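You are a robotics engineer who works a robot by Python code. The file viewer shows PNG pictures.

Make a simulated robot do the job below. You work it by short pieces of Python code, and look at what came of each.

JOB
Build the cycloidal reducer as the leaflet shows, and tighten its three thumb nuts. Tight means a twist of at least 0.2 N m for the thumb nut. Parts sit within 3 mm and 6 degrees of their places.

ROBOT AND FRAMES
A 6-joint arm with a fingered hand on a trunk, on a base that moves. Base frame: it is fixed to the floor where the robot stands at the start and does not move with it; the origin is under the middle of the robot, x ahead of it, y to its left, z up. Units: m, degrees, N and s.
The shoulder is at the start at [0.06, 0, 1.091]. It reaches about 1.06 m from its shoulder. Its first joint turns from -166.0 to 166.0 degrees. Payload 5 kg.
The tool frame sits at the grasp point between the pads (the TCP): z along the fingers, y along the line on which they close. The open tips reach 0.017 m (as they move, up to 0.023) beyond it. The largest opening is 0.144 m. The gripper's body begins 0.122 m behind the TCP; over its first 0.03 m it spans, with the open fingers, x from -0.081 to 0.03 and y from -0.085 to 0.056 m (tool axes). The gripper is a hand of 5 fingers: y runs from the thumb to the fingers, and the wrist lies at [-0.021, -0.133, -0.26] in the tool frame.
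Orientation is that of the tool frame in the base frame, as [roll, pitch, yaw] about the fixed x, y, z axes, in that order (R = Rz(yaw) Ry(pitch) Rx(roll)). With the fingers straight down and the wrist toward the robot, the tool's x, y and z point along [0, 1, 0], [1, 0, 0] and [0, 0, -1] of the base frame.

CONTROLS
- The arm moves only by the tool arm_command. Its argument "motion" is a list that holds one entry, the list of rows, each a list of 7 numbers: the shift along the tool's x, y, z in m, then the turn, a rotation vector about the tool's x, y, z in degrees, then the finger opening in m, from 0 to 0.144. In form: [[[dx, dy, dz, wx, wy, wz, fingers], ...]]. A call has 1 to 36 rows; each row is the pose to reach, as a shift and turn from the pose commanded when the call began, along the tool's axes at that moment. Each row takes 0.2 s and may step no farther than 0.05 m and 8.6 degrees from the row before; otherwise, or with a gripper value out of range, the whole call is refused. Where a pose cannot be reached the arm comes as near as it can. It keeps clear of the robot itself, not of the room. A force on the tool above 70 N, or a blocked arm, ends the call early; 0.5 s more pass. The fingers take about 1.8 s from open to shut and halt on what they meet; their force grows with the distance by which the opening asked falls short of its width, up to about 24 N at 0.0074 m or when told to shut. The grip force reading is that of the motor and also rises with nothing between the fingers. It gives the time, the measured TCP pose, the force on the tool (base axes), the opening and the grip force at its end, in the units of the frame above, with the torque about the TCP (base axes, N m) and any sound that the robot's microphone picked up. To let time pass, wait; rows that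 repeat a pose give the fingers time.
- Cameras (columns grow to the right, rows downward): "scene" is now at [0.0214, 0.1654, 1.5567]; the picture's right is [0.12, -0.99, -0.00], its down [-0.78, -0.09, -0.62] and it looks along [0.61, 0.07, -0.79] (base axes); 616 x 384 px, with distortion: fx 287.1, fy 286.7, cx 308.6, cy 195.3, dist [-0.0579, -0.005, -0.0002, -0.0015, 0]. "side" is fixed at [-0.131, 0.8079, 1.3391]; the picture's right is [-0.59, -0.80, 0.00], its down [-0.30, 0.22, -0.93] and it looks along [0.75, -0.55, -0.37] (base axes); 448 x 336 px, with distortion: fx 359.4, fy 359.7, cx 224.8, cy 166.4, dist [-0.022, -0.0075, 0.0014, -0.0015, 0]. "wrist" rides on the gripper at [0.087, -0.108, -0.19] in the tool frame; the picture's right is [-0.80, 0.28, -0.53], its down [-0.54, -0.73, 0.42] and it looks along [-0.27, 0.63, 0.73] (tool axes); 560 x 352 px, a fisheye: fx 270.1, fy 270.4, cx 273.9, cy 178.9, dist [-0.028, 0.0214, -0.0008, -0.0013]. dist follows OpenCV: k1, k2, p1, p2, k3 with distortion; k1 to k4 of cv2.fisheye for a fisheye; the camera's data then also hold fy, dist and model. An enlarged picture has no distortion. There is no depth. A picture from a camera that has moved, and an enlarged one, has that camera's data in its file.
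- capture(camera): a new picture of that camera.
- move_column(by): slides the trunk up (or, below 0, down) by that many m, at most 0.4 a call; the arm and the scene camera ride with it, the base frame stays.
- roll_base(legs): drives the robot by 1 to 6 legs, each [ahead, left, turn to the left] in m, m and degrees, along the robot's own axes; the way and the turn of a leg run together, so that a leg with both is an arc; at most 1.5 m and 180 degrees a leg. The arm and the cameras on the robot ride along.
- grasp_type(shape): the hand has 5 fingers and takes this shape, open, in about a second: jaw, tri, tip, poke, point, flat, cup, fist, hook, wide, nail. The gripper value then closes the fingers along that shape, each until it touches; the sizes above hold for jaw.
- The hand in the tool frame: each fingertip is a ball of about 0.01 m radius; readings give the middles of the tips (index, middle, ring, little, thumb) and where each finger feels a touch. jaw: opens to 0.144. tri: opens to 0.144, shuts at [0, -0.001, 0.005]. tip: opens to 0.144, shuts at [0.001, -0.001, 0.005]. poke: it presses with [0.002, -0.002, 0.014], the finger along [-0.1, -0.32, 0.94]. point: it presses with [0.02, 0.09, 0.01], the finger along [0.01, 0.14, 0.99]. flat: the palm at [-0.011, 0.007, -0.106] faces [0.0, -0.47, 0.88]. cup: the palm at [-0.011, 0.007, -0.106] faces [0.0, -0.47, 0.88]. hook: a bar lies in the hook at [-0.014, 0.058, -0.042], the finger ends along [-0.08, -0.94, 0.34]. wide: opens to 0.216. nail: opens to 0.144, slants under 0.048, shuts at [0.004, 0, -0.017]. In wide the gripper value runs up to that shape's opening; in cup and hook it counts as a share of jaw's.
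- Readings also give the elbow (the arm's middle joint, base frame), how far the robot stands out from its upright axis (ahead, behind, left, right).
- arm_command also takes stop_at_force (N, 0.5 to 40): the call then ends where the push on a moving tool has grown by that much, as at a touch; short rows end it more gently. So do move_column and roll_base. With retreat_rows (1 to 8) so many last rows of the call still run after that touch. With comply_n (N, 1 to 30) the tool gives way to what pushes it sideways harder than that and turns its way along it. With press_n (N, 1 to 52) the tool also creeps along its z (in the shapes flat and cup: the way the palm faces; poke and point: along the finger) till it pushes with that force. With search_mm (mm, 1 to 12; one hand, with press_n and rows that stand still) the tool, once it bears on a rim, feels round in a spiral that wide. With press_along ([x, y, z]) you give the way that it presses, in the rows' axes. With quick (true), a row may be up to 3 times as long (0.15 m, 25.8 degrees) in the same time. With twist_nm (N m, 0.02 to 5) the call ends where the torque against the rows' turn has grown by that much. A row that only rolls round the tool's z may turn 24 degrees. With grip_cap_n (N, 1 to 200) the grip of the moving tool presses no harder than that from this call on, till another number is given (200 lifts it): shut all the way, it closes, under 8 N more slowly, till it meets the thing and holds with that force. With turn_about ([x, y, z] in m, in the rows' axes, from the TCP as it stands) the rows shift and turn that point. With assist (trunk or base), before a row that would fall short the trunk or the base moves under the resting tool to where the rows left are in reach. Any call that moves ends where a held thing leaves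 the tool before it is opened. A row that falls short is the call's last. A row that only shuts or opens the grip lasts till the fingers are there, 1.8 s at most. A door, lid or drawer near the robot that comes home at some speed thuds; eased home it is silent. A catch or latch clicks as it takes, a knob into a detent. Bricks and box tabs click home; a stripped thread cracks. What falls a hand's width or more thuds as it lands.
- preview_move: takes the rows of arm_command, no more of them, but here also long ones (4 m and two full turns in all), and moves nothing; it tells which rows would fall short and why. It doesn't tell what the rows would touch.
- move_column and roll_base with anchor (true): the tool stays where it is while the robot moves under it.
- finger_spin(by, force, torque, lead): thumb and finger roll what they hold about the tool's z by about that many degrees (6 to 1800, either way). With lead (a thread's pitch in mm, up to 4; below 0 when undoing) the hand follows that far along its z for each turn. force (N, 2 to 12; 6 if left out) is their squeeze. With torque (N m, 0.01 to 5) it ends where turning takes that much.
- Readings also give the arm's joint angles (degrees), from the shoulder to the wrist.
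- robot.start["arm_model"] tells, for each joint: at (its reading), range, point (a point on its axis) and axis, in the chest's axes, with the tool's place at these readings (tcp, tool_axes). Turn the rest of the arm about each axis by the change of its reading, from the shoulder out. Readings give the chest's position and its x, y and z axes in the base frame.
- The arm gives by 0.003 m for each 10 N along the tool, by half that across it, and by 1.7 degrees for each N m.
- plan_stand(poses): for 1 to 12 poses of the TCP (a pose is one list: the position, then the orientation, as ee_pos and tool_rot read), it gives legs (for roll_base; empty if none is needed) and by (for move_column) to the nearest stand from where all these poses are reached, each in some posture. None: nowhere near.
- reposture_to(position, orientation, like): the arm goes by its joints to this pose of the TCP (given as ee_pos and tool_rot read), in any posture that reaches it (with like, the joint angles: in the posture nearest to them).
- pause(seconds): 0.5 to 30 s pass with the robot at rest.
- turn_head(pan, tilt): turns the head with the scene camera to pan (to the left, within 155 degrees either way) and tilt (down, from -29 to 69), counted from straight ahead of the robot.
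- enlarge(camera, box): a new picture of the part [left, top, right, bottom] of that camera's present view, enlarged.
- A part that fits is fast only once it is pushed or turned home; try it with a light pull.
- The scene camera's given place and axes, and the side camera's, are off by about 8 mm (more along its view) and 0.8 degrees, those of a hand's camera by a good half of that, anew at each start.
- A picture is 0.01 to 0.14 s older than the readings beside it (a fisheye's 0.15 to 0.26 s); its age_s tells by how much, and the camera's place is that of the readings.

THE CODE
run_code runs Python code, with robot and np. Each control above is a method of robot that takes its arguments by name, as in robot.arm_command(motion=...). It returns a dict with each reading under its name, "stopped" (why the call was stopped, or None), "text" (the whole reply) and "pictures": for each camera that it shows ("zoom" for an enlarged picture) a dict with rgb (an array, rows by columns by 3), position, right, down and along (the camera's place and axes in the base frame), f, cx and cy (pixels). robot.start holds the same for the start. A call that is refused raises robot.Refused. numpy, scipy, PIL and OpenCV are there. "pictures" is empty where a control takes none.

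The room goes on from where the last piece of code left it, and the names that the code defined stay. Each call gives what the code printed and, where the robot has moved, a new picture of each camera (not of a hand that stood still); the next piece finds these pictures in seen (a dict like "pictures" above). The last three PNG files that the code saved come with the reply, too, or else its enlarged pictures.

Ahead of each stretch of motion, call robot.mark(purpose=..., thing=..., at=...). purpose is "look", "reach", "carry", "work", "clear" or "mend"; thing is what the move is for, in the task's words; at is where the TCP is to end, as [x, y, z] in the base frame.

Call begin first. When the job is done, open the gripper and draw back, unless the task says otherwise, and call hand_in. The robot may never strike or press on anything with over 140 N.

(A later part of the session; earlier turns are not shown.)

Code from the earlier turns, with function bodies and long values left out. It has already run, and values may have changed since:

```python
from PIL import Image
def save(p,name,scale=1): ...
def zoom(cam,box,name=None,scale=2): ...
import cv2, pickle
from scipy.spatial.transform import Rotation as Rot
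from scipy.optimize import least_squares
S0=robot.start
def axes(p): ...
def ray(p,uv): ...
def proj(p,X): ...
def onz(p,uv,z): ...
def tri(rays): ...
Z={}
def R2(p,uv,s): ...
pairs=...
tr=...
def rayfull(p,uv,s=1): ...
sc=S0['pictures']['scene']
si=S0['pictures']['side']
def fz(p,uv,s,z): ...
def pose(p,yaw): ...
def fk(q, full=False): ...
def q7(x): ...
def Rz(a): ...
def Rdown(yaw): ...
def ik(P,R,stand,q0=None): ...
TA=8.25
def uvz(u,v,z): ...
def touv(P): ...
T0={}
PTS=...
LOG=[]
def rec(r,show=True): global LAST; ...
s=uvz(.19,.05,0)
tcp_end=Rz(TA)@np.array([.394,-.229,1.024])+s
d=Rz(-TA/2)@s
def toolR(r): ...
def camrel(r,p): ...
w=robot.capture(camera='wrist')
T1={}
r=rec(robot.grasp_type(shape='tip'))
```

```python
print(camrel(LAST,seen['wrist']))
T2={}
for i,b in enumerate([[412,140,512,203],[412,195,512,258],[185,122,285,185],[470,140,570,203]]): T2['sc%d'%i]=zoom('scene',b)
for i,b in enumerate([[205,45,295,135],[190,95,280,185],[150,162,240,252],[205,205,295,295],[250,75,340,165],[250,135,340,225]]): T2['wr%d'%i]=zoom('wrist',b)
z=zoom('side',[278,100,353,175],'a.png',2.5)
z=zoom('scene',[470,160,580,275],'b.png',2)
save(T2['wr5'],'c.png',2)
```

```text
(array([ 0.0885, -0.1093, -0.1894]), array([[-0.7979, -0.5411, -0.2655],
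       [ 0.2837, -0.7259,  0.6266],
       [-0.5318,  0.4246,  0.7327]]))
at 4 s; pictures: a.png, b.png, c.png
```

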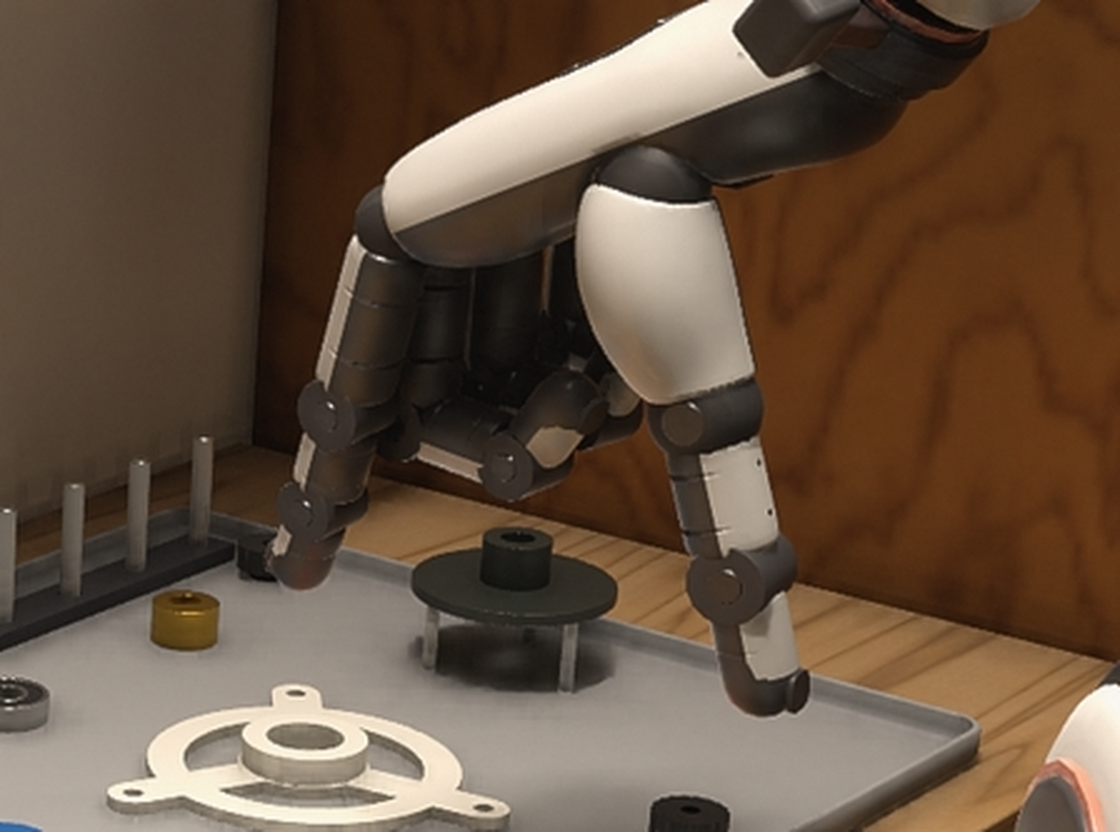

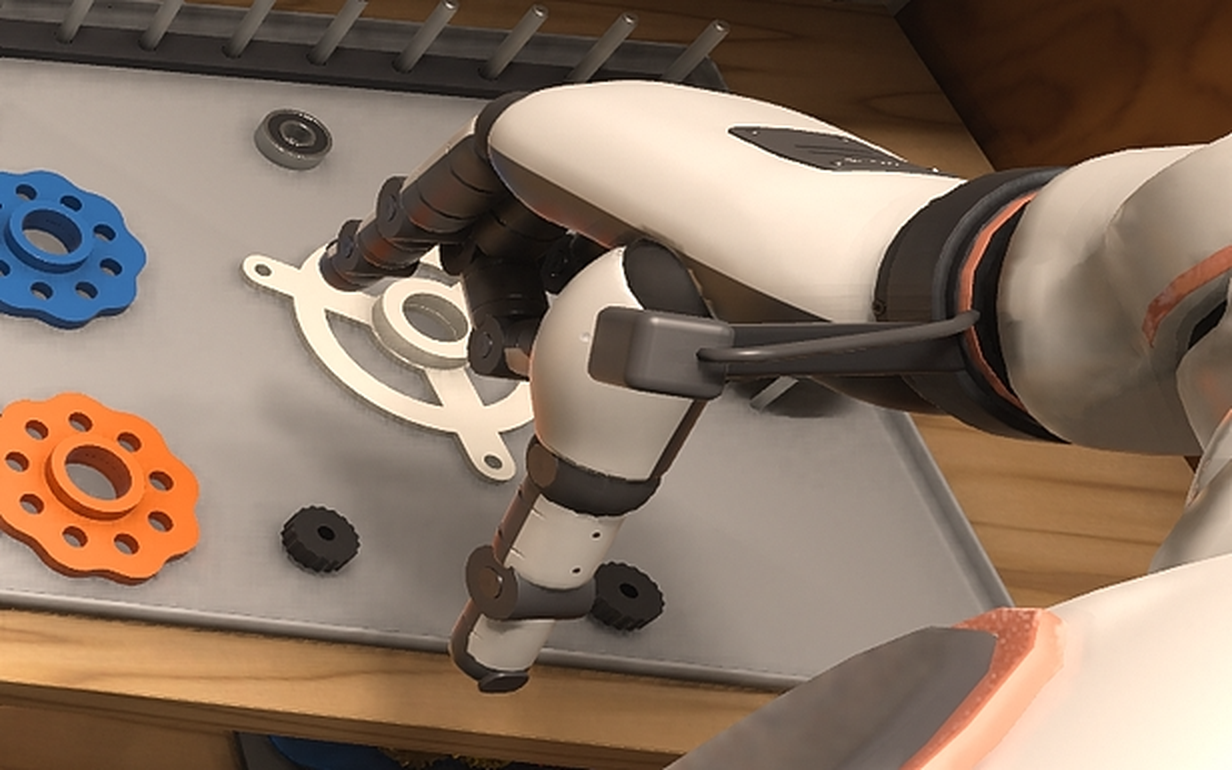

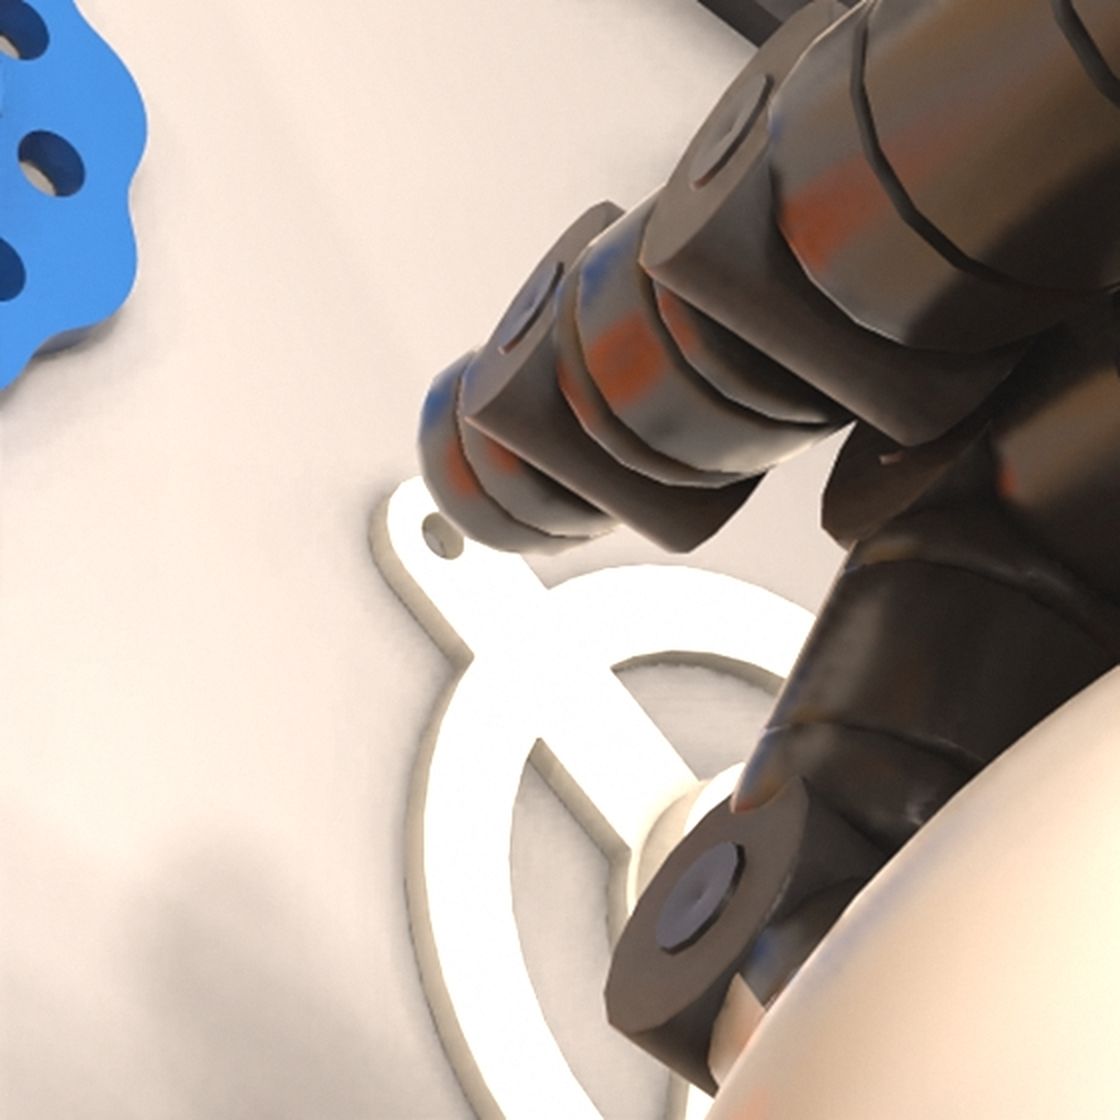

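```python
CAL={'wrist':np.zeros(7),'scene':np.zeros(7),'side':np.zeros(7)}  # dpos(3, cam frame), drot(3), df
def tag(D):
    for k,p in D.items():
        p['cam']={'sc':'scene','si':'side','wr':'wrist'}[k[:2]]
for D in (Z,T0,T1,T2): tag(D)
def cpose(p,cal=None):
    c=(cal or CAL)[p['cam']]
    if '_R' not in p: p['_R']=axes(p)
    R=p['_R']; 
    return np.array(p['position'])+R@c[:3]+p.get('dp',0), R@Rot.from_rotvec(c[3:6]).as_matrix(), p['f']*(1+c[6])
def P2(p,X,cal=None):
    o,R,f=cpose(p,cal); Y=(np.atleast_2d(X)-o)@R
    return np.c_[p['cx']+f*Y[:,0]/Y[:,2],p['cy']+f*Y[:,1]/Y[:,2]]
def RAY(p,uv,cal=None):
    o,R,f=cpose(p,cal); uv=np.atleast_2d(uv)
    d=np.c_[(uv[:,0]-p['cx'])/f,(uv[:,1]-p['cy'])/f,np.ones(len(uv))]@R.T
    return o,d/np.linalg.norm(d,axis=1)[:,None]
def ONZ(p,uv,z,cal=None):
    o,d=RAY(p,uv,cal); return o+d*((z-o[2])/d[:,2])[:,None]
def un(uv,s): return (np.array(uv,float)+.5)/s-.5
def zoom(cam,box,name=None,scale=2):
    r=robot.enlarge(camera=cam,box=[float(b) for b in box]); z=r['pictures']['zoom']; z['cam']=cam
    if name: save(z,name,scale)
    return z
OBS=[]
def ob(p,s,**kw):
    for k,uv in kw.items(): OBS.append((k,p,un(uv,s)))
for k,(a,b) in pairs.items():
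    if k in('h_a','h_f'): continue
    ob(Z['sc_base'],2,**{k:a}); ob(Z['si_base'],2.5,**{k:b})
for k,(a,b,c) in tr.items():
    ob(Z['sc_tray'],2,**{k:a}); ob(Z['si_tray'],2.5,**{k:b}); ob(Z['wr_tray'],2,**{k:c})
ob(T0['sc0'],2,blue=(366,534),cv1=(686,560),cv2=(1058,516),bear=(736,353),steel=(226,309),brass=(1086,326),pin1=(151,141),pin2=(282,139),pin3=(413,137),pin4=(543,135),pin5=(674,133),pin6=(804,131),pin7=(935,129),pin8=(1065,127))
ob(T0['wr2'],2,cv1=(253,640),cv2=(738,891),bear=(498,490),brass=(906,729),pin4=(411,54),pin5=(572,174),pin6=(727,285),pin7=(871,390),pin8=(1010,491))
ob(T1['wr0'],2,pin1=(688,292),pin2=(888,443),pin3=(1077,587),steel=(634,625))
ob(T2['wr5'],2,cv1=(443,536))
ob(T1['sc2'],2,shaft=(598,296),postFar=(635,141),postR=(813,406),postL=(366,413),h_b=(761,490),h_c=(668,540),h_d=(560,542),h_e=(483,496))
ob(Z['si_tray'],2.5,cv1=(432,428),cv2=(553,354))
names=sorted({o[0] for o in OBS})
X0=np.array([tri([(lambda od:(od[0],od[1][0]))(RAY(p,uv)) for k,p,uv in OBS if k==n])[0] for n in names])
SIG={'wrist':np.r_[[.003]*3,[.005]*3,.003],'scene':np.r_[[.006]*3,[.01]*3,.003],'side':np.r_[[.006]*3,[.01]*3,.003]}
def unp(x): return {c:x[7*i:7*i+7] for i,c in enumerate(('wrist','scene','side'))}
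def res(x):
    cal=unp(x);X=x[21:].reshape(-1,3)
    return np.concatenate([(P2(p,X[names.index(k)],cal)[0]-uv)/.6 for k,p,uv in OBS]+[cal[c]/SIG[c] for c in cal])
s=least_squares(res,np.r_[np.zeros(21),X0.ravel()],x_scale=1e-3,loss='soft_l1')
CAL=unp(s.x); print(CAL, np.sqrt(np.mean(s.fun**2)))
PT=dict(zip(names,s.x[21:].reshape(-1,3)))
for k,v in PT.items(): print(k,v,touv(v))
```

```text
{'wrist': array([ 0.0006, -0.0005,  0.0018, -0.0122,  0.001 , -0.0033,  0.0004]), 'scene': array([-0.0048,  0.0042, -0.0091, -0.0047,  0.0095, -0.002 , -0.0005]), 'side': array([-0.0017,  0.0013, -0.0063, -0.0009, -0.0022,  0.0029, -0.0007])} 0.6311143021334861
bear [ 0.8711 -0.1358  0.8105] [ 0.8426 -0.2594  0.8105]
blue [ 0.7681 -0.0128  0.817 ] [ 0.7583 -0.1229  0.817 ]
brass [ 0.8904 -0.2467  0.8168] [ 0.8458 -0.3719  0.8168]
cover [ 0.763  -0.1797  0.8167] [ 0.7293 -0.2873  0.8167]
cv1 [ 0.7792 -0.1128  0.8068] [ 0.7549 -0.2234  0.8068]
cv2 [ 0.8134 -0.2295  0.806 ] [ 0.7721 -0.3438  0.806 ]
h_b [0.7302 0.5949 0.8138] [0.808  0.4839 0.8138]
h_c [0.7065 0.613  0.8134] [0.7871 0.5053 0.8134]
h_d [0.6981 0.6418 0.8133] [0.7829 0.535  0.8133]
h_e [0.7082 0.6699 0.8128] [0.797  0.5613 0.8128]
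nut1 [ 0.6325 -0.1189  0.8166] [ 0.6088 -0.2085  0.8166]
nut2 [ 0.6366 -0.2352  0.8167] [ 0.5962 -0.3241  0.8167]
nut3 [ 0.923  -0.3292  0.8147] [ 0.8663 -0.4582  0.8147]
orange [ 0.6372 -0.0281  0.8178] [ 0.6266 -0.1192  0.8178]
pin1 [0.8931 0.0583 0.8582] [ 0.8922 -0.0705  0.8582]
pin10 [ 0.957  -0.321   0.8514] [ 0.901  -0.455   0.8514]
pin2 [0.8996 0.0168 0.8579] [ 0.8927 -0.1125  0.8579]
pin3 [ 0.9106 -0.025   0.8539] [ 0.8976 -0.1554  0.8539]
pin4 [ 0.9185 -0.0677  0.853 ] [ 0.8993 -0.1988  0.853 ]
pin5 [ 0.9263 -0.1102  0.8517] [ 0.9009 -0.2419  0.8517]
pin6 [ 0.9338 -0.1525  0.8512] [ 0.9022 -0.2849  0.8512]
pin7 [ 0.9384 -0.1941  0.8521] [ 0.9009 -0.3268  0.8521]
pin8 [ 0.9444 -0.236   0.8523] [ 0.9008 -0.3691  0.8523]
postFar [0.8142 0.6612 0.8543] [0.9006 0.5375 0.8543]
postL [0.6957 0.6888 0.855 ] [0.7873 0.5819 0.855 ]
postR [0.7299 0.573  0.856 ] [0.8046 0.4624 0.856 ]
shaft [0.7465 0.6412 0.8635] [0.8308 0.5275 0.8635]
steel [0.859  0.0291 0.8227] [ 0.8543 -0.0945  0.8227]
at 4 s; pictures: none, as the robot has not moved
```

```python
from scipy.ndimage import map_coordinates, gaussian_filter
def prep(p):
    if '_g' not in p:
        p['_g']=np.stack([gaussian_filter(p['rgb'][...,i].astype(np.float32),.7) for i in range(3)],-1)
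    return p['_g']
def samp(p,uv):
    g=prep(p); sh=uv.shape[:-1]; u=uv[...,0].ravel();v=uv[...,1].ravel()
    return np.stack([map_coordinates(g[...,i],[v,u],order=1,mode='nearest') for i in range(3)],-1).reshape(*sh,3)
def circ(C,r,n=48,a0=0,a1=360,R=None):
    a=np.radians(np.linspace(a0,a1,n,endpoint=(a1-a0)<360)); d=r*np.c_[np.cos(a),np.sin(a),0*a]
    return np.array(C)+(d if R is None else d@R.T)
def edges(p,X,Xn,w=3,thr=4,cal=None):
    # X curve points, Xn neighbours along the curve. returns edge px, normal, ok
    a=P2(p,X,cal);t=P2(p,Xn,cal)-a;t/=np.linalg.norm(t,axis=1)[:,None]+1e-12;n=np.c_[t[:,1],-t[:,0]]
    s=np.arange(-w-1,w+1.01,.25)
    pr=sum(samp(p,a[:,None]+n[:,None]*s[None,:,None]+k*t[:,None]) for k in(-.7,0,.7))/3
    g=np.linalg.norm(pr[:,4:]-pr[:,:-4],axis=2);sm=s[2:-2]
    gw=g*np.exp(-.5*(sm/(w*1.0))**2)
    pk=np.zeros_like(g,bool);pk[:,1:-1]=(g[:,1:-1]>=g[:,:-2])&(g[:,1:-1]>=g[:,2:])
    i=np.argmax(gw*pk,1);i=np.clip(i,2,len(sm)-3);j=np.arange(len(a))
    y0,y1,y2=g[j,i-2],g[j,i],g[j,i+2];den=y0-2*y1+y2
    off=sm[i]+np.clip(np.where(den<-1e-6,.5*(y0-y2)/np.minimum(den,-1e-6),0),-1,1)*.5
    H,W=p['rgb'].shape[:2]
    ok=(y1>thr)&pk.any(1)&(np.abs(off)<=w)&(a[:,0]>w+2)&(a[:,0]<W-w-3)&(a[:,1]>w+2)&(a[:,1]<H-w-3)
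    return a+n*off[:,None],n,ok
def cedges(p,C,r,n=32,w=3,thr=4,a0=0,a1=360,cal=None):
    X=circ(C,r,n,a0,a1);Xn=circ(C,r,n,a0+1,a1+1)
    e,nn,ok=edges(p,X,Xn,w,thr,cal); return e[ok],nn[ok],((X-C)/r)[ok]
def overlay(p,curves,name,scale=2,pts=None,crop=None):
    im=np.array(Image.fromarray(p['rgb']).resize((int(p['rgb'].shape[1]*scale),int(p['rgb'].shape[0]*scale)),Image.BICUBIC))
    cols=[(0,255,0),(255,0,0),(0,200,255),(255,0,255),(255,255,0)]
    for i,X in enumerate(curves):
        c=cols[0]
        if isinstance(X,tuple): X,c=X[0],cols[X[1]]
        for u in (P2(p,X)+.5)*scale-.5:
            if np.all(np.abs(u)<5000): cv2.circle(im,(int(round(u[0]*16)),int(round(u[1]*16))),14,c,-1,cv2.LINE_AA,4)
    if pts is not None:
        for u in (pts+.5)*scale-.5: cv2.circle(im,(int(round(u[0]*16)),int(round(u[1]*16))),12,(255,0,0),-1,cv2.LINE_AA,4)
    if crop: im=im[crop[1]:crop[3],crop[0]:crop[2]]
    if name: Image.fromarray(im).save(name)
    return im
def fitring(X,n):
    c=X.mean(0);A=np.c_[2*X[:,:2],np.ones(len(X))];s=np.linalg.lstsq(A,(X[:,:2]**2).sum(1),rcond=None)[0]
    c[:2]=s[:2];r=np.linalg.norm(X[:,:2]-c[:2],axis=1);a=np.arctan2(X[:,1]-c[1],X[:,0]-c[0])
    return c,r.mean(),np.degrees(np.angle(np.exp(1j*n*a).mean()))/n,r.std()
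bh=un([(331,483),(398,492),(450,530),(459,578),(423,616),(357,625),(292,598),(261,551),(277,506)],2)
oh=un([(274,538),(322,550),(352,583),(352,621),(320,645),(271,644),(229,619),(213,581),(232,549)],2)
for z in (.806,.809,.812):
    print(fitring(ONZ(T0['sc0'],bh,z),9),fitring(ONZ(Z['sc_tray'],oh,z),9))
hh=un([(703,299),(779,342),(761,490),(668,540),(560,542),(483,496),(464,420),(510,347)],2)
print(fitring(ONZ(T1['sc2'],hh,.8133),10))
cb,rb,pb,_=fitring(ONZ(T0['sc0'],bh,.809),9);co,ro,po,_=fitring(ONZ(Z['sc_tray'],oh,.809),9)
def holes(c,r,ph,n): return circ(c,r,n,ph,ph+360)
cur=[circ(h,.0047,24) for h in holes(cb,rb,pb,9)]+[circ(h,.0047,24) for h in holes(co,ro,po,9)]
overlay(T2['wr1'],cur,'a.png');overlay(T2['wr2'],cur,'b.png');overlay(T2['sc0'],cur,'c.png')
```

```text
(array([ 0.7707, -0.0136,  0.806 ]), np.float64(0.030473384350504427), np.float64(15.69365492150997), np.float64(0.00018842028480673995)) (array([ 0.6405, -0.029 ,  0.806 ]), np.float64(0.0304933611003802), np.float64(5.8685782125670976), np.float64(0.00022150472621316225))
(array([ 0.7677, -0.0129,  0.809 ]), np.float64(0.03035233234202393), np.float64(15.693654921509948), np.float64(0.0001876718069333115)) (array([ 0.638 , -0.0282,  0.809 ]), np.float64(0.03037222973656237), np.float64(5.868578212567134), np.float64(0.0002206248242079108))
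(array([ 0.7647, -0.0121,  0.812 ]), np.float64(0.030231280333543498), np.float64(15.69365492150996), np.float64(0.00018692332905991639)) (array([ 0.6355, -0.0274,  0.812 ]), np.float64(0.03025109837274454), np.float64(5.868578212567121), np.float64(0.00021974492220269237))
(array([0.7466, 0.6405, 0.8133]), np.float64(0.04842815478836743), np.float64(-1.2898228978706845), np.float64(0.00015026790995015536))
at 4 s; pictures: a.png, b.png, c.png
```

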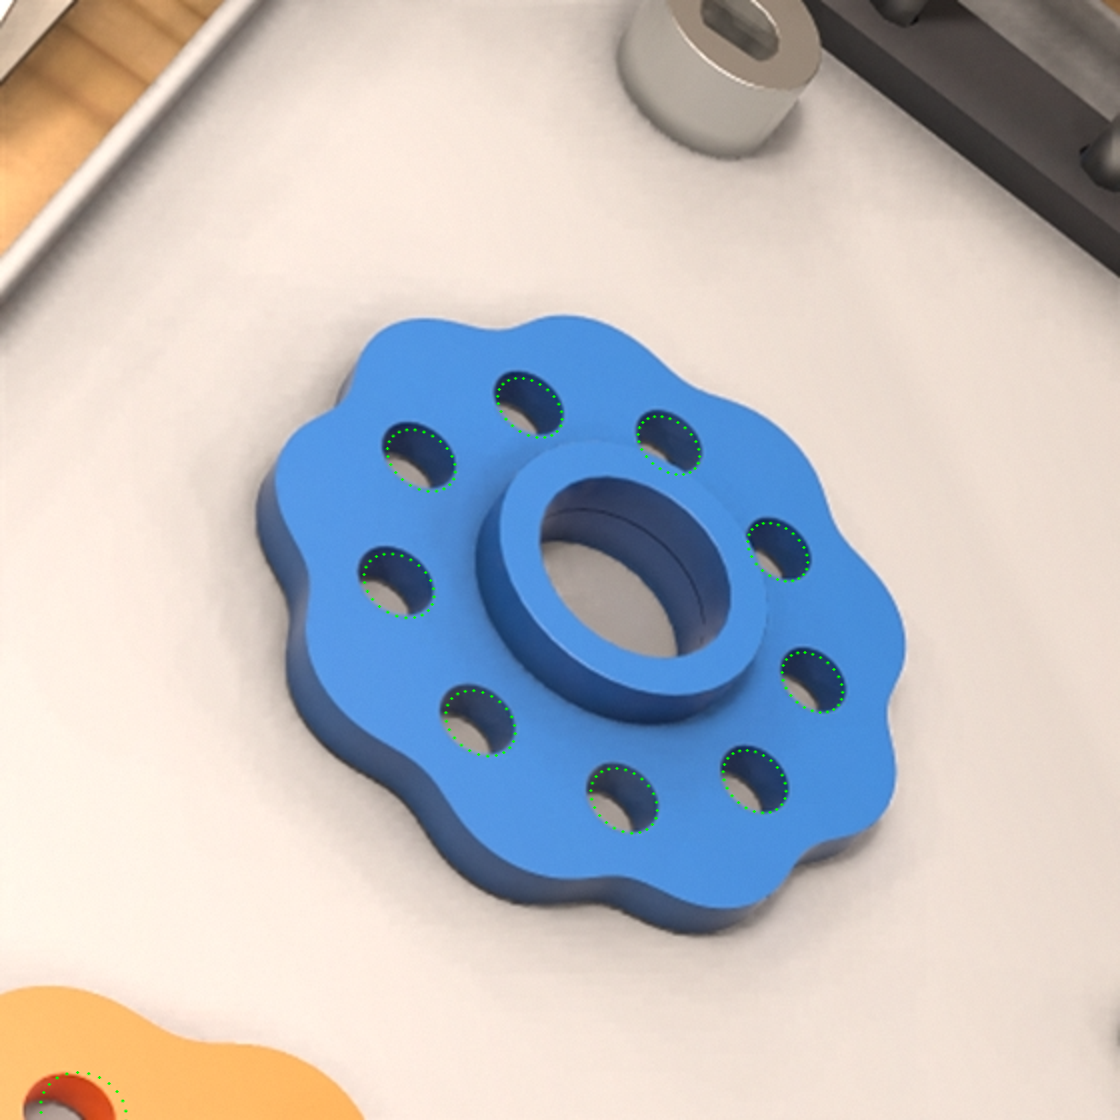

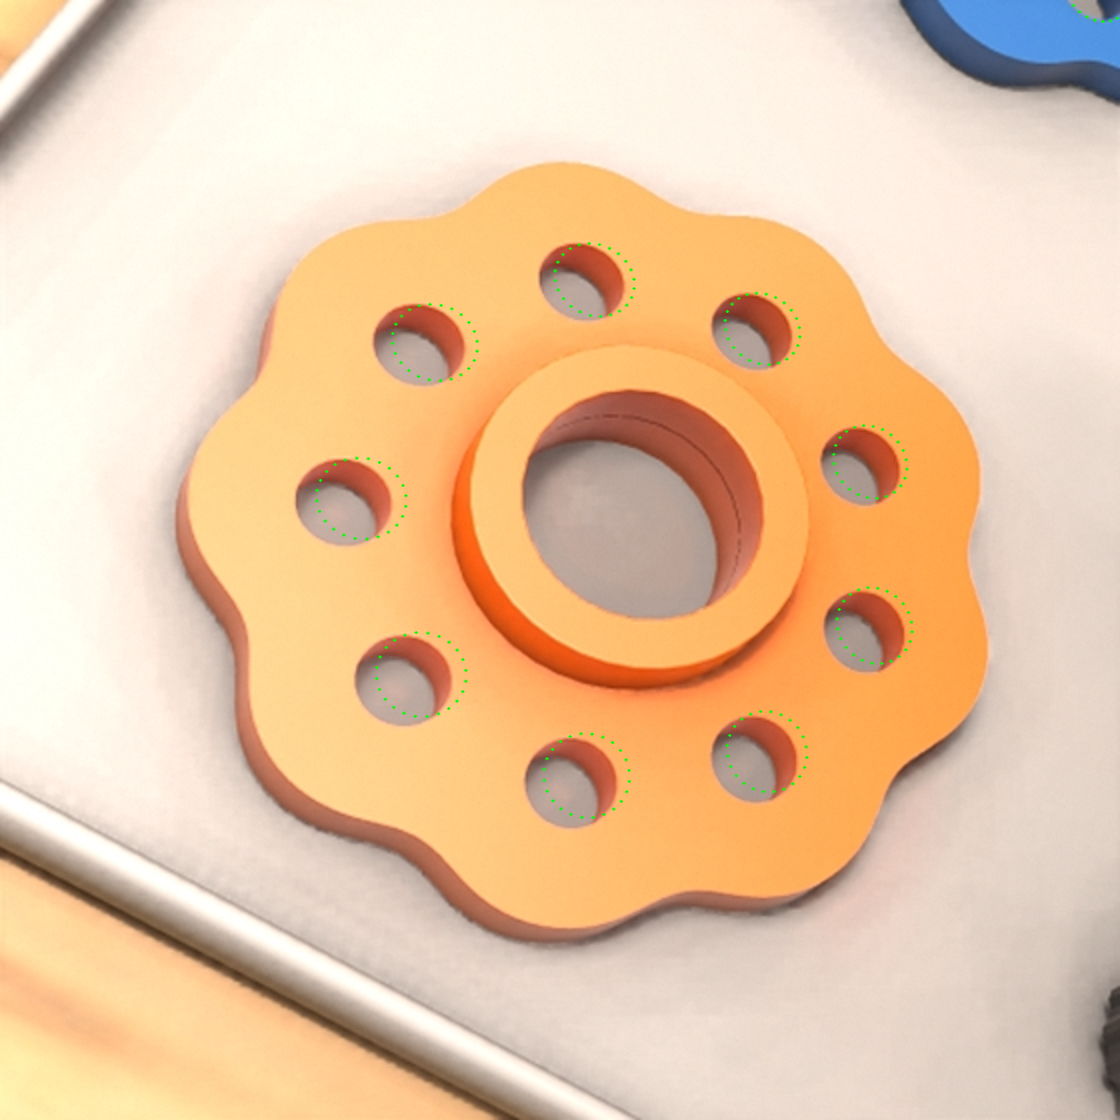

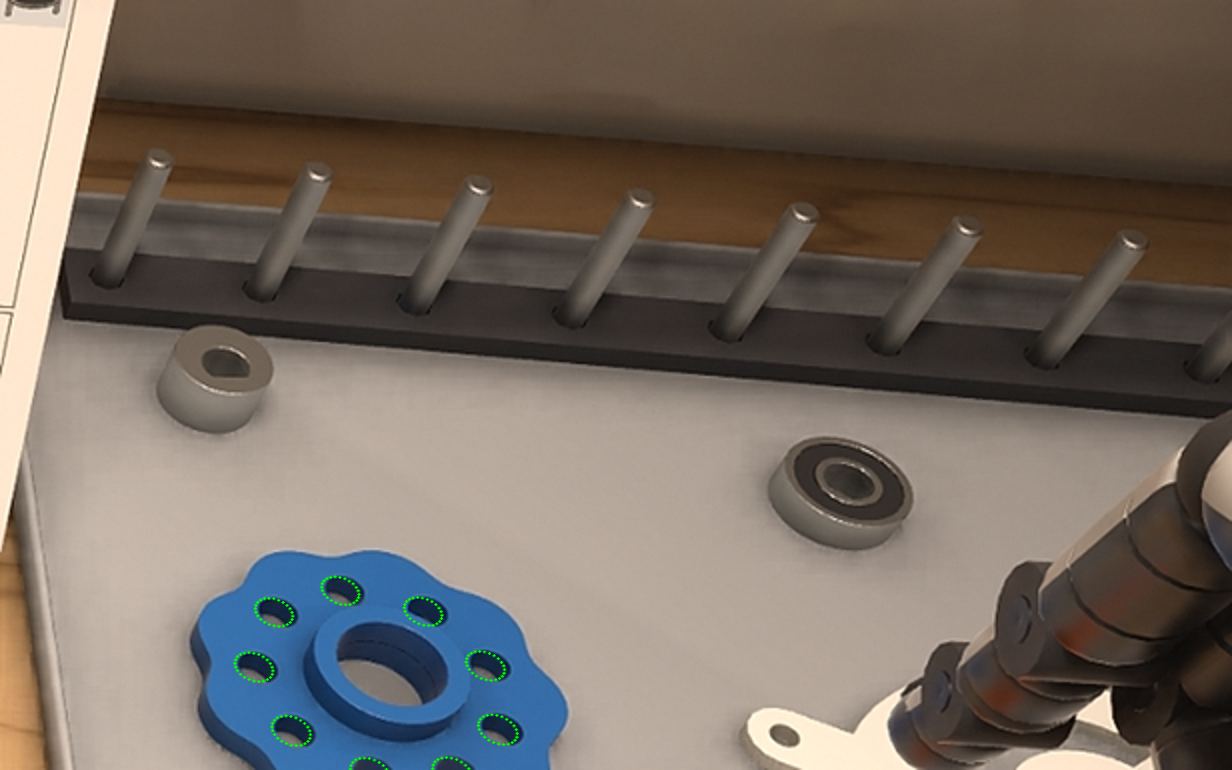

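```python
M={}
def setc(n,P): M[n+'x'],M[n+'y'],M[n+'z']=[float(v) for v in P]
def getc(n,m=None):
    m=m or M; return np.array([m[n+'x'],m[n+'y'],m[n+'z']])
setc('blue',cb);setc('orange',co);M.update(bluep=pb,orangep=po,dR=.0303,dr=.0047,hubh=.007,hubri=.0128,hubro=.0178)
setc('base',[.7466,.6405,.8133]);M.update(basep=-1.29,bR=.0484,br=.004,bRo=.0575,bpk=.016)
setc('cover',PT['cover']);M.update(cvri=.0135,cvro=.022,cvR=.0685,cvp=76.,cvh=.0105,cvr=.0035)
EZ=np.array([0,0,1.])
def F_disc(n):
    return lambda m:[(h,m['dr']) for h in holes(getc(n,m),m['dR'],m[n+'p'],9)]+[(getc(n,m)+EZ*m['hubh'],m['hubri'])]
def F_base(m): return [(h,m['br']) for h in holes(getc('base',m),m['bR'],m['basep'],10)]+[(getc('base',m),m['bRo']),(getc('base',m),m['bpk'])]
def F_cover(m): return [(h,m['cvr']) for h in holes(getc('cover',m)-EZ*m['cvh'],m['cvR'],m['cvp'],3)]+[(getc('cover',m),m['cvri'])]
print(fitring(np.array([PT['cv1'],PT['cv2'],ONZ(Z['sc_tray'],un((667,529),2),.8065)[0]]),3))
FE={'blue':F_disc('blue'),'orange':F_disc('orange'),'base':F_base,'cover':F_cover}
def gmag(p):
    if '_G' not in p:
        g=prep(p); p['_G']=np.gradient(g,axis=1),np.gradient(g,axis=0)
    return p['_G']
def curves(cs,n=24):
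    X=[];Xn=[];I=[];D=[]
    for i,c in enumerate(cs):
        a0,a1=c[2] if len(c)>2 else (0,360)
        k=max(6,int((n if c[1]<.007 else 2*n if c[1]<.03 else 4*n)*(a1-a0)/360))
        X.append(circ(c[0],c[1],k,a0,a1));Xn.append(circ(c[0],c[1],k,a0+1,a1+1));I+= [i]*k;D.append((X[-1]-c[0])/c[1])
    return np.vstack(X),np.vstack(Xn),np.array(I),np.vstack(D)
def shiftsearch(p,X,Xn,W):
    a=P2(p,X);t=P2(p,Xn)-a;t/=np.linalg.norm(t,axis=1)[:,None];n=np.c_[t[:,1],-t[:,0]]
    H,Wd=p['rgb'].shape[:2];ok=(a[:,0]>W+1)&(a[:,0]<Wd-W-2)&(a[:,1]>W+1)&(a[:,1]<H-W-2)
    if ok.mean()<.45: return None
    a=np.round(a[ok]).astype(int);n=n[ok];gx,gy=gmag(p);best=(-1,None)
    for dx in range(-W,W+1):
        for dy in range(-W,W+1):
            v=np.linalg.norm(gx[a[:,1]+dy,a[:,0]+dx]*n[:,:1]+gy[a[:,1]+dy,a[:,0]+dx]*n[:,1:],axis=1)
            s=np.sqrt(v).mean()
            if s>best[0]: best=(s,(dx,dy))
    return best
def measure(p,fname,W=0,w=2,thr=5,fe=None):
    X,Xn,I,D=curves((fe or FE)[fname](M))
    b=shiftsearch(p,X,Xn,W)
    if b is None: return None
    q=dict(p);q['cx']=p['cx']+b[1][0];q['cy']=p['cy']+b[1][1]
    e,n,ok=edges(q,X,Xn,w,thr)
    return dict(p=p,f=fname,e=e[ok],n=n[ok],I=I[ok],D=D[ok],score=b[0],shift=b[1])
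def eres(o,m,cal,cs=None):
    cs=cs or FE[o['f']](m);C=np.array([c[0] for c in cs]);r=np.array([c[1] for c in cs])
    X=C[o['I']]+o['D']*r[o['I']][:,None]
    return ((P2(o['p'],X,cal)-o['e'])*o['n']).sum(1)
def solve(obs,keys,cams=(),pts=(),prior=None,extra=None):
    global CAL
    sc_=np.array([1. if k.endswith('p') else .001 for k in keys]+[.001]*7*len(cams))
    def un_(x):
        x=x*sc_;m=dict(M);m.update(zip(keys,x[:len(keys)]));cal=dict(CAL)
        for i,c in enumerate(cams): cal[c]=x[len(keys)+7*i:len(keys)+7*i+7]
        return m,cal
    def f(x):
        m,cal=un_(x);cs={k:FE[k](m) for k in {o['f'] for o in obs}}
        r=[eres(o,m,cal,cs[o['f']])/.4 for o in obs]+[cal[c]/SIG[c]*3 for c in cams]
        r+=[(P2(p,getc(k,m),cal)[0]-uv)/.3 for k,p,uv in pts]
        if prior: r.append([(m[k]-v)/s for k,(v,s) in prior.items()])
        if extra: r.append(extra(m,cal))
        return np.concatenate(r)
    x0=np.r_[[M[k] for k in keys],np.concatenate([CAL[c] for c in cams]) if cams else []]/sc_
    s=least_squares(f,x0,loss='cauchy',diff_step=None,max_nfev=40)
    m,cal=un_(s.x);M.update({k:float(v) for k,v in m.items()});CAL=cal
    try: sd=np.sqrt(np.diag(np.linalg.inv(s.jac.T@s.jac)))*sc_
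    except Exception: sd=np.zeros(len(x0))
    return dict(zip(keys,sd)),sd[len(keys):]
ALLP={'T0'+k:v for k,v in T0.items()};ALLP.update({'T1'+k:v for k,v in T1.items()});ALLP.update({'T2'+k:v for k,v in T2.items()})
im=[overlay(ALLP[k],[curves(FE[f](M))[0]],None) for k,f in(('T2sc2','base'),('T0sc0','cover'))]
Image.fromarray(np.vstack(im)).save('a.png')
```

```text
(array([ 0.7636, -0.1807,  0.8065]), np.float64(0.06968640471579443), np.float64(-44.101877320757346), np.float64(1.0492806829163348e-15))
at 4 s; pictures: a.png
```

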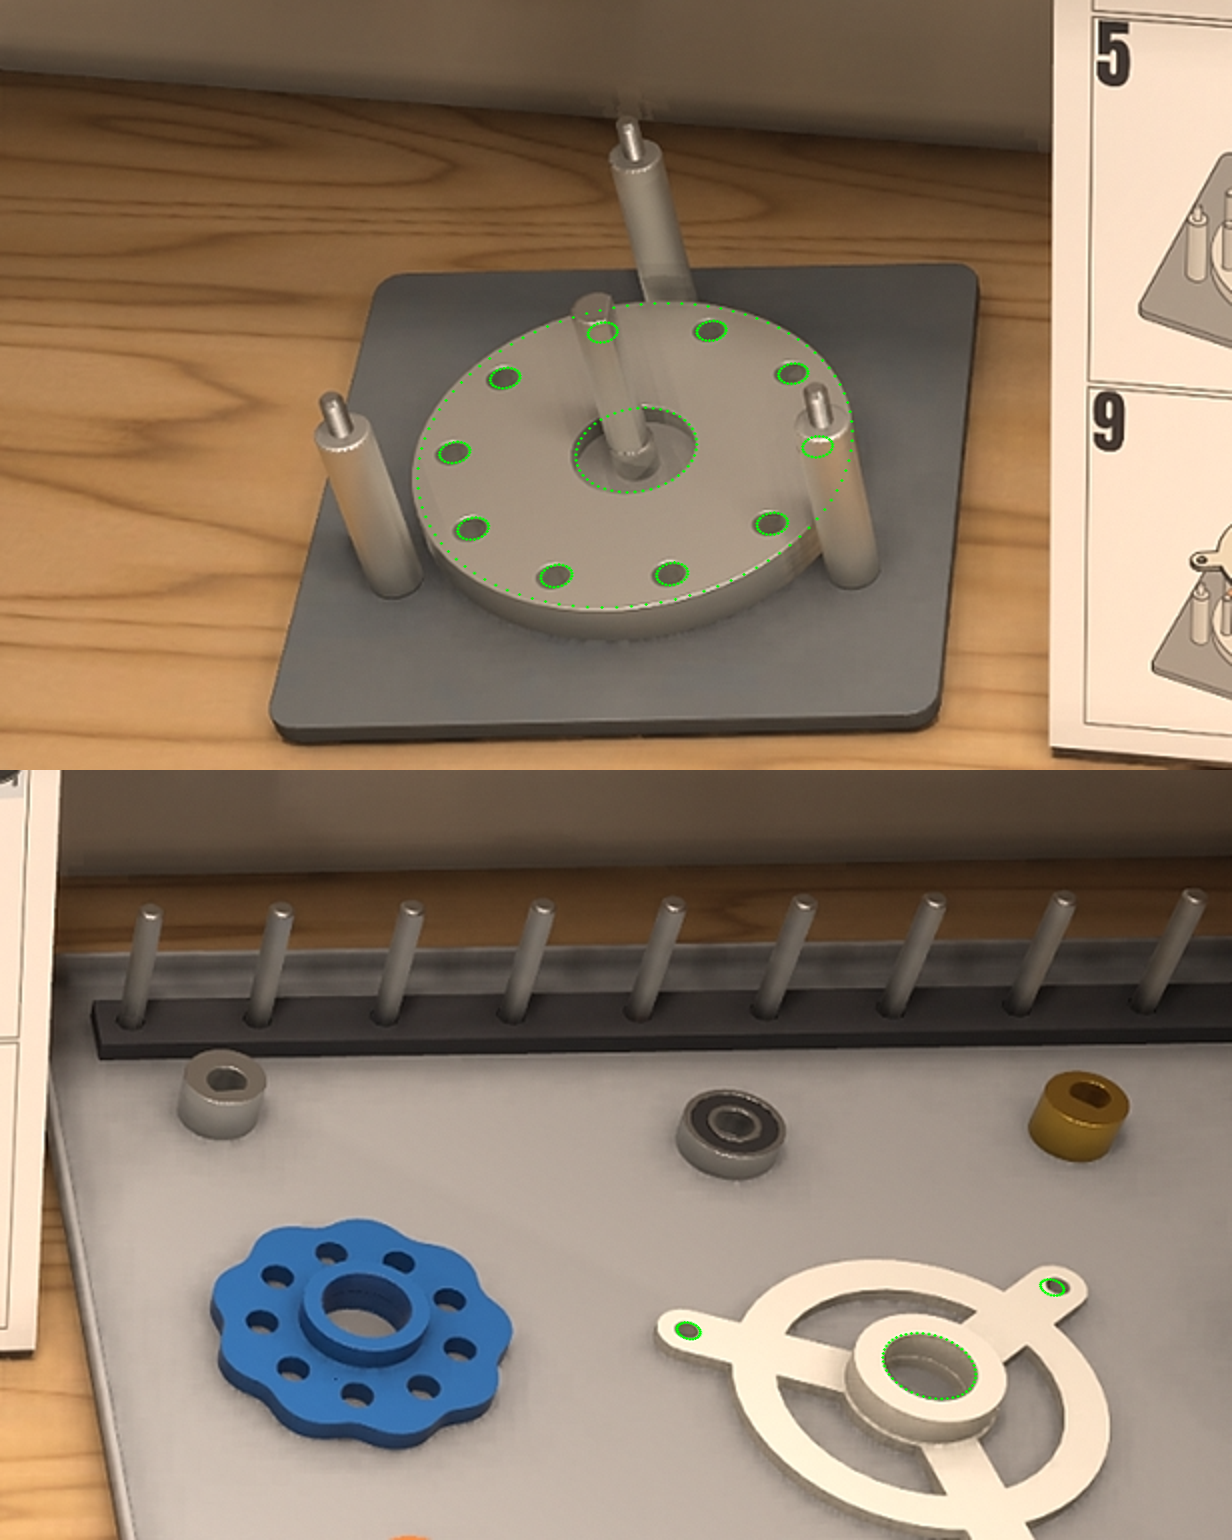

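```python
import time
setc('cover',[.7636,-.1807,.8167]);M.update(cvR=.0697,cvp=75.9,bRo=.058,bpk=.0163)
USE={'blue':['T0sc0','T0si0','T0si2','T0wr0','T0wr1','T1sc0','T1wr1','T2sc0','T2wr1'],
'orange':['T0sc2','T0si2','T0wr1','T1sc1','T1wr2','T2sc1','T2wr2'],
'cover':['T0sc0','T0sc1','T0si1','T0si3','T0wr2','T1sc1'],
'base':['T0sc4','T0si4','T1sc2','T2sc2']}
keys=[n+a for n in('blue','orange','base','cover') for a in 'xyz']+['bluep','orangep','dR','dr','hubh','hubri','basep','bR','br','bRo','bpk','cvri','cvR','cvp','cvh','cvr']
def gather(USE,W,w):
    obs=[]
    for f,L in USE.items():
        for k in L:
            o=measure(ALLP[k],f,W,w)
            if o is None: print('skip',f,k); continue
            o['k']=k;obs.append(o)
    return obs
t=time.time()
for W,w in((8,2),(1,1.5)):
    obs=gather(USE,W,w); print([(o['f'],o['k'],o['shift']) for o in obs])
    sd,sdc=solve(obs,keys,cams=('wrist','scene','side'))
    print(time.time()-t)
print(CAL);print(sdc.reshape(3,7))
print({k:(round(M[k],4),round(sd[k],5)) for k in keys})
for o in obs:
    r=eres(o,M,CAL);A=o['n'];m=np.abs(r)<1;sh=np.linalg.lstsq(A[m],r[m],rcond=None)[0]
    print(o['f'],o['k'],len(r),round(np.median(np.abs(r)),2),np.round(sh,2))
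```

```text
[('blue', 'T0sc0', (0, 0)), ('blue', 'T0si0', (0, 0)), ('blue', 'T0si2', (0, 0)), ('blue', 'T0wr0', (1, -1)), ('blue', 'T0wr1', (1, -1)), ('blue', 'T1sc0', (3, 0)), ('blue', 'T1wr1', (-5, -2)), ('blue', 'T2sc0', (2, 0)), ('blue', 'T2wr1', (0, -2)), ('orange', 'T0sc2', (0, 0)), ('orange', 'T0si2', (2, -1)), ('orange', 'T0wr1', (0, -1)), ('orange', 'T1sc1', (3, 2)), ('orange', 'T1wr2', (-8, 1)), ('orange', 'T2sc1', (2, 2)), ('orange', 'T2wr2', (-7, 3)), ('cover', 'T0sc0', (-1, 1)), ('cover', 'T0sc1', (0, 0)), ('cover', 'T0si1', (1, 1)), ('cover', 'T0si3', (0, 0)), ('cover', 'T0wr2', (-1, 1)), ('cover', 'T1sc1', (2, 2)), ('base', 'T0sc4', (0, 1)), ('base', 'T0si4', (0, 1)), ('base', 'T1sc2', (0, 1)), ('base', 'T2sc2', (-1, 0))]
2.752655029296875
[('blue', 'T0sc0', (0, 0)), ('blue', 'T0si0', (0, 0)), ('blue', 'T0si2', (0, 0)), ('blue', 'T0wr0', (0, 0)), ('blue', 'T0wr1', (0, 0)), ('blue', 'T1sc0', (0, 0)), ('blue', 'T1wr1', (-1, -1)), ('blue', 'T2sc0', (0, 0)), ('blue', 'T2wr1', (0, 0)), ('orange', 'T0sc2', (0, 0)), ('orange', 'T0si2', (0, 0)), ('orange', 'T0wr1', (0, 0)), ('orange', 'T1sc1', (0, 0)), ('orange', 'T1wr2', (-1, -1)), ('orange', 'T2sc1', (0, 0)), ('orange', 'T2wr2', (0, 0)), ('cover', 'T0sc0', (0, 0)), ('cover', 'T0sc1', (0, 0)), ('cover', 'T0si1', (0, 0)), ('cover', 'T0si3', (0, 0)), ('cover', 'T0wr2', (0, 0)), ('cover', 'T1sc1', (0, 0)), ('base', 'T0sc4', (0, 0)), ('base', 'T0si4', (0, 0)), ('base', 'T1sc2', (0, 0)), ('base', 'T2sc2', (0, 0))]
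3.6756086349487305
{'wrist': array([-0.    ,  0.    ,  0.0121, -0.0082, -0.0066, -0.0029, -0.0094]), 'scene': array([ 0.0003,  0.0025, -0.0024, -0.0059,  0.0028,  0.0015, -0.0026]), 'side': array([-0.0052,  0.0044, -0.001 ,  0.0007, -0.    ,  0.0091,  0.0013])}
[[0.001  0.001  0.0018 0.0006 0.0004 0.0006 0.0006]
 [0.0004 0.0009 0.0018 0.0002 0.0005 0.0007 0.0003]
 [0.0006 0.0016 0.0013 0.0003 0.0009 0.0004 0.0011]]
{'bluex': (0.7665, np.float64(0.00123)), 'bluey': (-0.01, np.float64(0.00095)), 'bluez': (0.8085, np.float64(0.0018)), 'orangex': (0.6377, np.float64(0.00121)), 'orangey': (-0.0255, np.float64(0.00086)), 'orangez': (0.808, np.float64(0.0018)), 'basex': (0.7453, np.float64(0.00073)), 'basey': (0.64, np.float64(0.00094)), 'basez': (0.816, np.float64(0.00181)), 'coverx': (0.7614, np.float64(0.00136)), 'covery': (-0.176, np.float64(0.00096)), 'coverz': (0.8152, np.float64(0.0018)), 'bluep': (15.6754, np.float64(0.05125)), 'orangep': (5.9033, np.float64(0.05048)), 'dR': (0.0301, np.float64(1e-05)), 'dr': (0.0049, np.float64(0.0)), 'hubh': (0.0078, np.float64(2e-05)), 'hubri': (0.0134, np.float64(1e-05)), 'basep': (-1.3424, np.float64(0.05295)), 'bR': (0.0481, np.float64(3e-05)), 'br': (0.0042, np.float64(1e-05)), 'bRo': (0.058, np.float64(3e-05)), 'bpk': (0.0164, np.float64(3e-05)), 'cvri': (0.0135, np.float64(2e-05)), 'cvR': (0.0692, np.float64(4e-05)), 'cvp': (75.6772, np.float64(0.05429)), 'cvh': (0.0101, np.float64(4e-05)), 'cvr': (0.0034, np.float64(2e-05))}
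blue T0sc0 254 0.14 [-0.03 -0.13]
blue T0si0 228 0.22 [ 0.22 -0.22]
blue T0si2 228 0.14 [0.17 0.08]
blue T0wr0 253 0.1 [0.11 0.12]
blue T0wr1 253 0.08 [-0.    0.01]
blue T1sc0 264 0.1 [-0.07 -0.03]
blue T1wr1 73 0.92 [0.69 0.39]
blue T2sc0 223 0.1 [-0.15  0.03]
blue T2wr1 259 0.19 [-0.06  0.03]
orange T0sc2 264 0.09 [0.1  0.12]
orange T0si2 233 0.14 [-0.14  0.08]
orange T0wr1 258 0.19 [-0.16 -0.15]
orange T1sc1 264 0.06 [0.02 0.  ]
orange T1wr2 105 1.09 [0.42 0.27]
orange T2sc1 264 0.06 [0.04 0.  ]
orange T2wr2 264 0.17 [ 0.03 -0.01]
cover T0sc0 96 0.24 [ 0.21 -0.26]
cover T0sc1 96 0.31 [-0.05  0.41]
cover T0si1 120 0.12 [-0.11 -0.06]
cover T0si3 96 0.1 [-0.06  0.09]
cover T0wr2 96 0.18 [ 0.01 -0.07]
cover T1sc1 116 0.14 [-0.04  0.05]
base T0sc4 335 0.12 [ 0.02 -0.01]
base T0si4 337 0.21 [-0.02  0.01]
base T1sc2 350 0.13 [0.03 0.06]
base T2sc2 341 0.13 [-0.03 -0.1 ]
at 4 s; pictures: none, as the robot has not moved
```

```python
for D in (T0,T1,T2): print(D['wr0']['position'],Rot.from_matrix(axes(D['wr0'])).as_euler('xyz',degrees=True),D['wr0']['age_s'], D['sc0']['position'],Rot.from_matrix(axes(D['sc0'])).as_euler('xyz',degrees=True))
for nm,D in (('w0',T0),('w1',T1),('w2',T2)):
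    CAL[nm]=CAL['wrist'].copy();SIG[nm]=SIG['wrist']*3
    for k,p in D.items():
        if k[:2]=='wr': p['cam']=nm
for W,w in((5,2),(1,1.5),(0,1.5)):
    obs=gather(USE,W,w)
    sd,sdc=solve(obs,keys,cams=('w0','w1','w2','scene','side'))
for k,v in CAL.items(): print(k,v)
print(sdc.reshape(-1,7))
print({k:(round(M[k],4)) for k in keys})
for o in obs:
    r=eres(o,M,CAL);A=o['n'];m=np.abs(r)<1;sh=np.linalg.lstsq(A[m],r[m],rcond=None)[0]
    print(o['f'],o['k'],len(r),round(np.median(np.abs(r)),2),np.round(sh,2))
```

```text
[ 0.2852 -0.1415  1.2125] [-149.9675  -32.2534  -70.379 ] 0.219 [0.0214 0.1654 1.5567] [-141.7562    0.0041  -83.2121]
[ 0.4799 -0.017   1.2122] [-150.0603  -32.2562  -61.8653] 0.198 [0.1744 0.2462 1.5567] [-141.7569    0.0042  -74.8225]
[ 0.4798 -0.0176  1.123 ] [-149.9472  -32.2216  -62.1034] 0.194 [0.1743 0.2462 1.4667] [-141.7509    0.0003  -74.8303]
wrist [-0.      0.      0.0121 -0.0082 -0.0066 -0.0029 -0.0094]
scene [ 0.0009  0.001  -0.0043 -0.0058  0.0029  0.0017 -0.0026]
side [-0.0048  0.0001 -0.0015 -0.0009 -0.0002  0.0083  0.001 ]
w0 [-0.     -0.0013  0.0064 -0.0087 -0.0036 -0.0026 -0.0009]
w1 [ 0.002   0.0001  0.0068 -0.0085 -0.0038 -0.0015  0.0004]
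w2 [ 0.0009 -0.0002  0.007  -0.0066 -0.0046 -0.0025  0.003 ]
[[0.0011 0.0016 0.002  0.0009 0.0007 0.0009 0.0019]
 [0.0012 0.0016 0.002  0.0011 0.0012 0.0011 0.0019]
 [0.0011 0.0016 0.0019 0.0009 0.0008 0.001  0.0019]
 [0.0006 0.0012 0.0019 0.0002 0.0008 0.001  0.0003]
 [0.0008 0.0016 0.0013 0.0003 0.0012 0.0005 0.0011]]
{'bluex': 0.7671, 'bluey': -0.0108, 'bluez': 0.8104, 'orangex': 0.6378, 'orangey': -0.026, 'orangez': 0.8105, 'basex': 0.7458, 'basey': 0.6396, 'basez': 0.8182, 'coverx': 0.7618, 'covery': -0.1768, 'coverz': 0.8173, 'bluep': 15.6205, 'orangep': 5.8695, 'dR': 0.0301, 'dr': 0.0049, 'hubh': 0.0078, 'hubri': 0.0134, 'basep': -1.3413, 'bR': 0.0481, 'br': 0.0042, 'bRo': 0.0581, 'bpk': 0.0164, 'cvri': 0.0135, 'cvR': 0.0692, 'cvp': 75.667, 'cvh': 0.0101, 'cvr': 0.0034}
blue T0sc0 254 0.11 [ 0.02 -0.09]
blue T0si0 228 0.19 [ 0.16 -0.15]
blue T0si2 228 0.17 [0.12 0.14]
blue T0wr0 253 0.08 [0.04 0.09]
blue T0wr1 251 0.07 [-0.06 -0.01]
blue T1sc0 264 0.09 [ 0.01 -0.04]
blue T1wr1 239 0.13 [-0.01  0.01]
blue T2sc0 223 0.1 [-0.1   0.06]
blue T2wr1 259 0.17 [ 0.   -0.03]
orange T0sc2 264 0.06 [-0.03  0.04]
orange T0si2 234 0.11 [-0.09  0.  ]
orange T0wr1 258 0.15 [-0.   -0.03]
orange T1sc1 264 0.05 [0.01 0.02]
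orange T1wr2 264 0.08 [ 0.01 -0.01]
orange T2sc1 264 0.05 [ 0.03 -0.01]
orange T2wr2 264 0.1 [-0.    0.02]
cover T0sc0 96 0.21 [ 0.17 -0.23]
cover T0sc1 96 0.35 [-0.08  0.43]
cover T0si1 120 0.11 [-0.1  -0.09]
cover T0si3 96 0.09 [-0.04  0.07]
cover T0wr2 96 0.17 [ 0.   -0.02]
cover T1sc1 116 0.16 [-0.04  0.01]
base T0sc4 335 0.12 [ 0. -0.]
base T0si4 337 0.18 [-0.01 -0.  ]
base T1sc2 349 0.12 [0.03 0.04]
base T2sc2 340 0.12 [-0.01 -0.07]
at 4 s; pictures: none, as the robot has not moved
```

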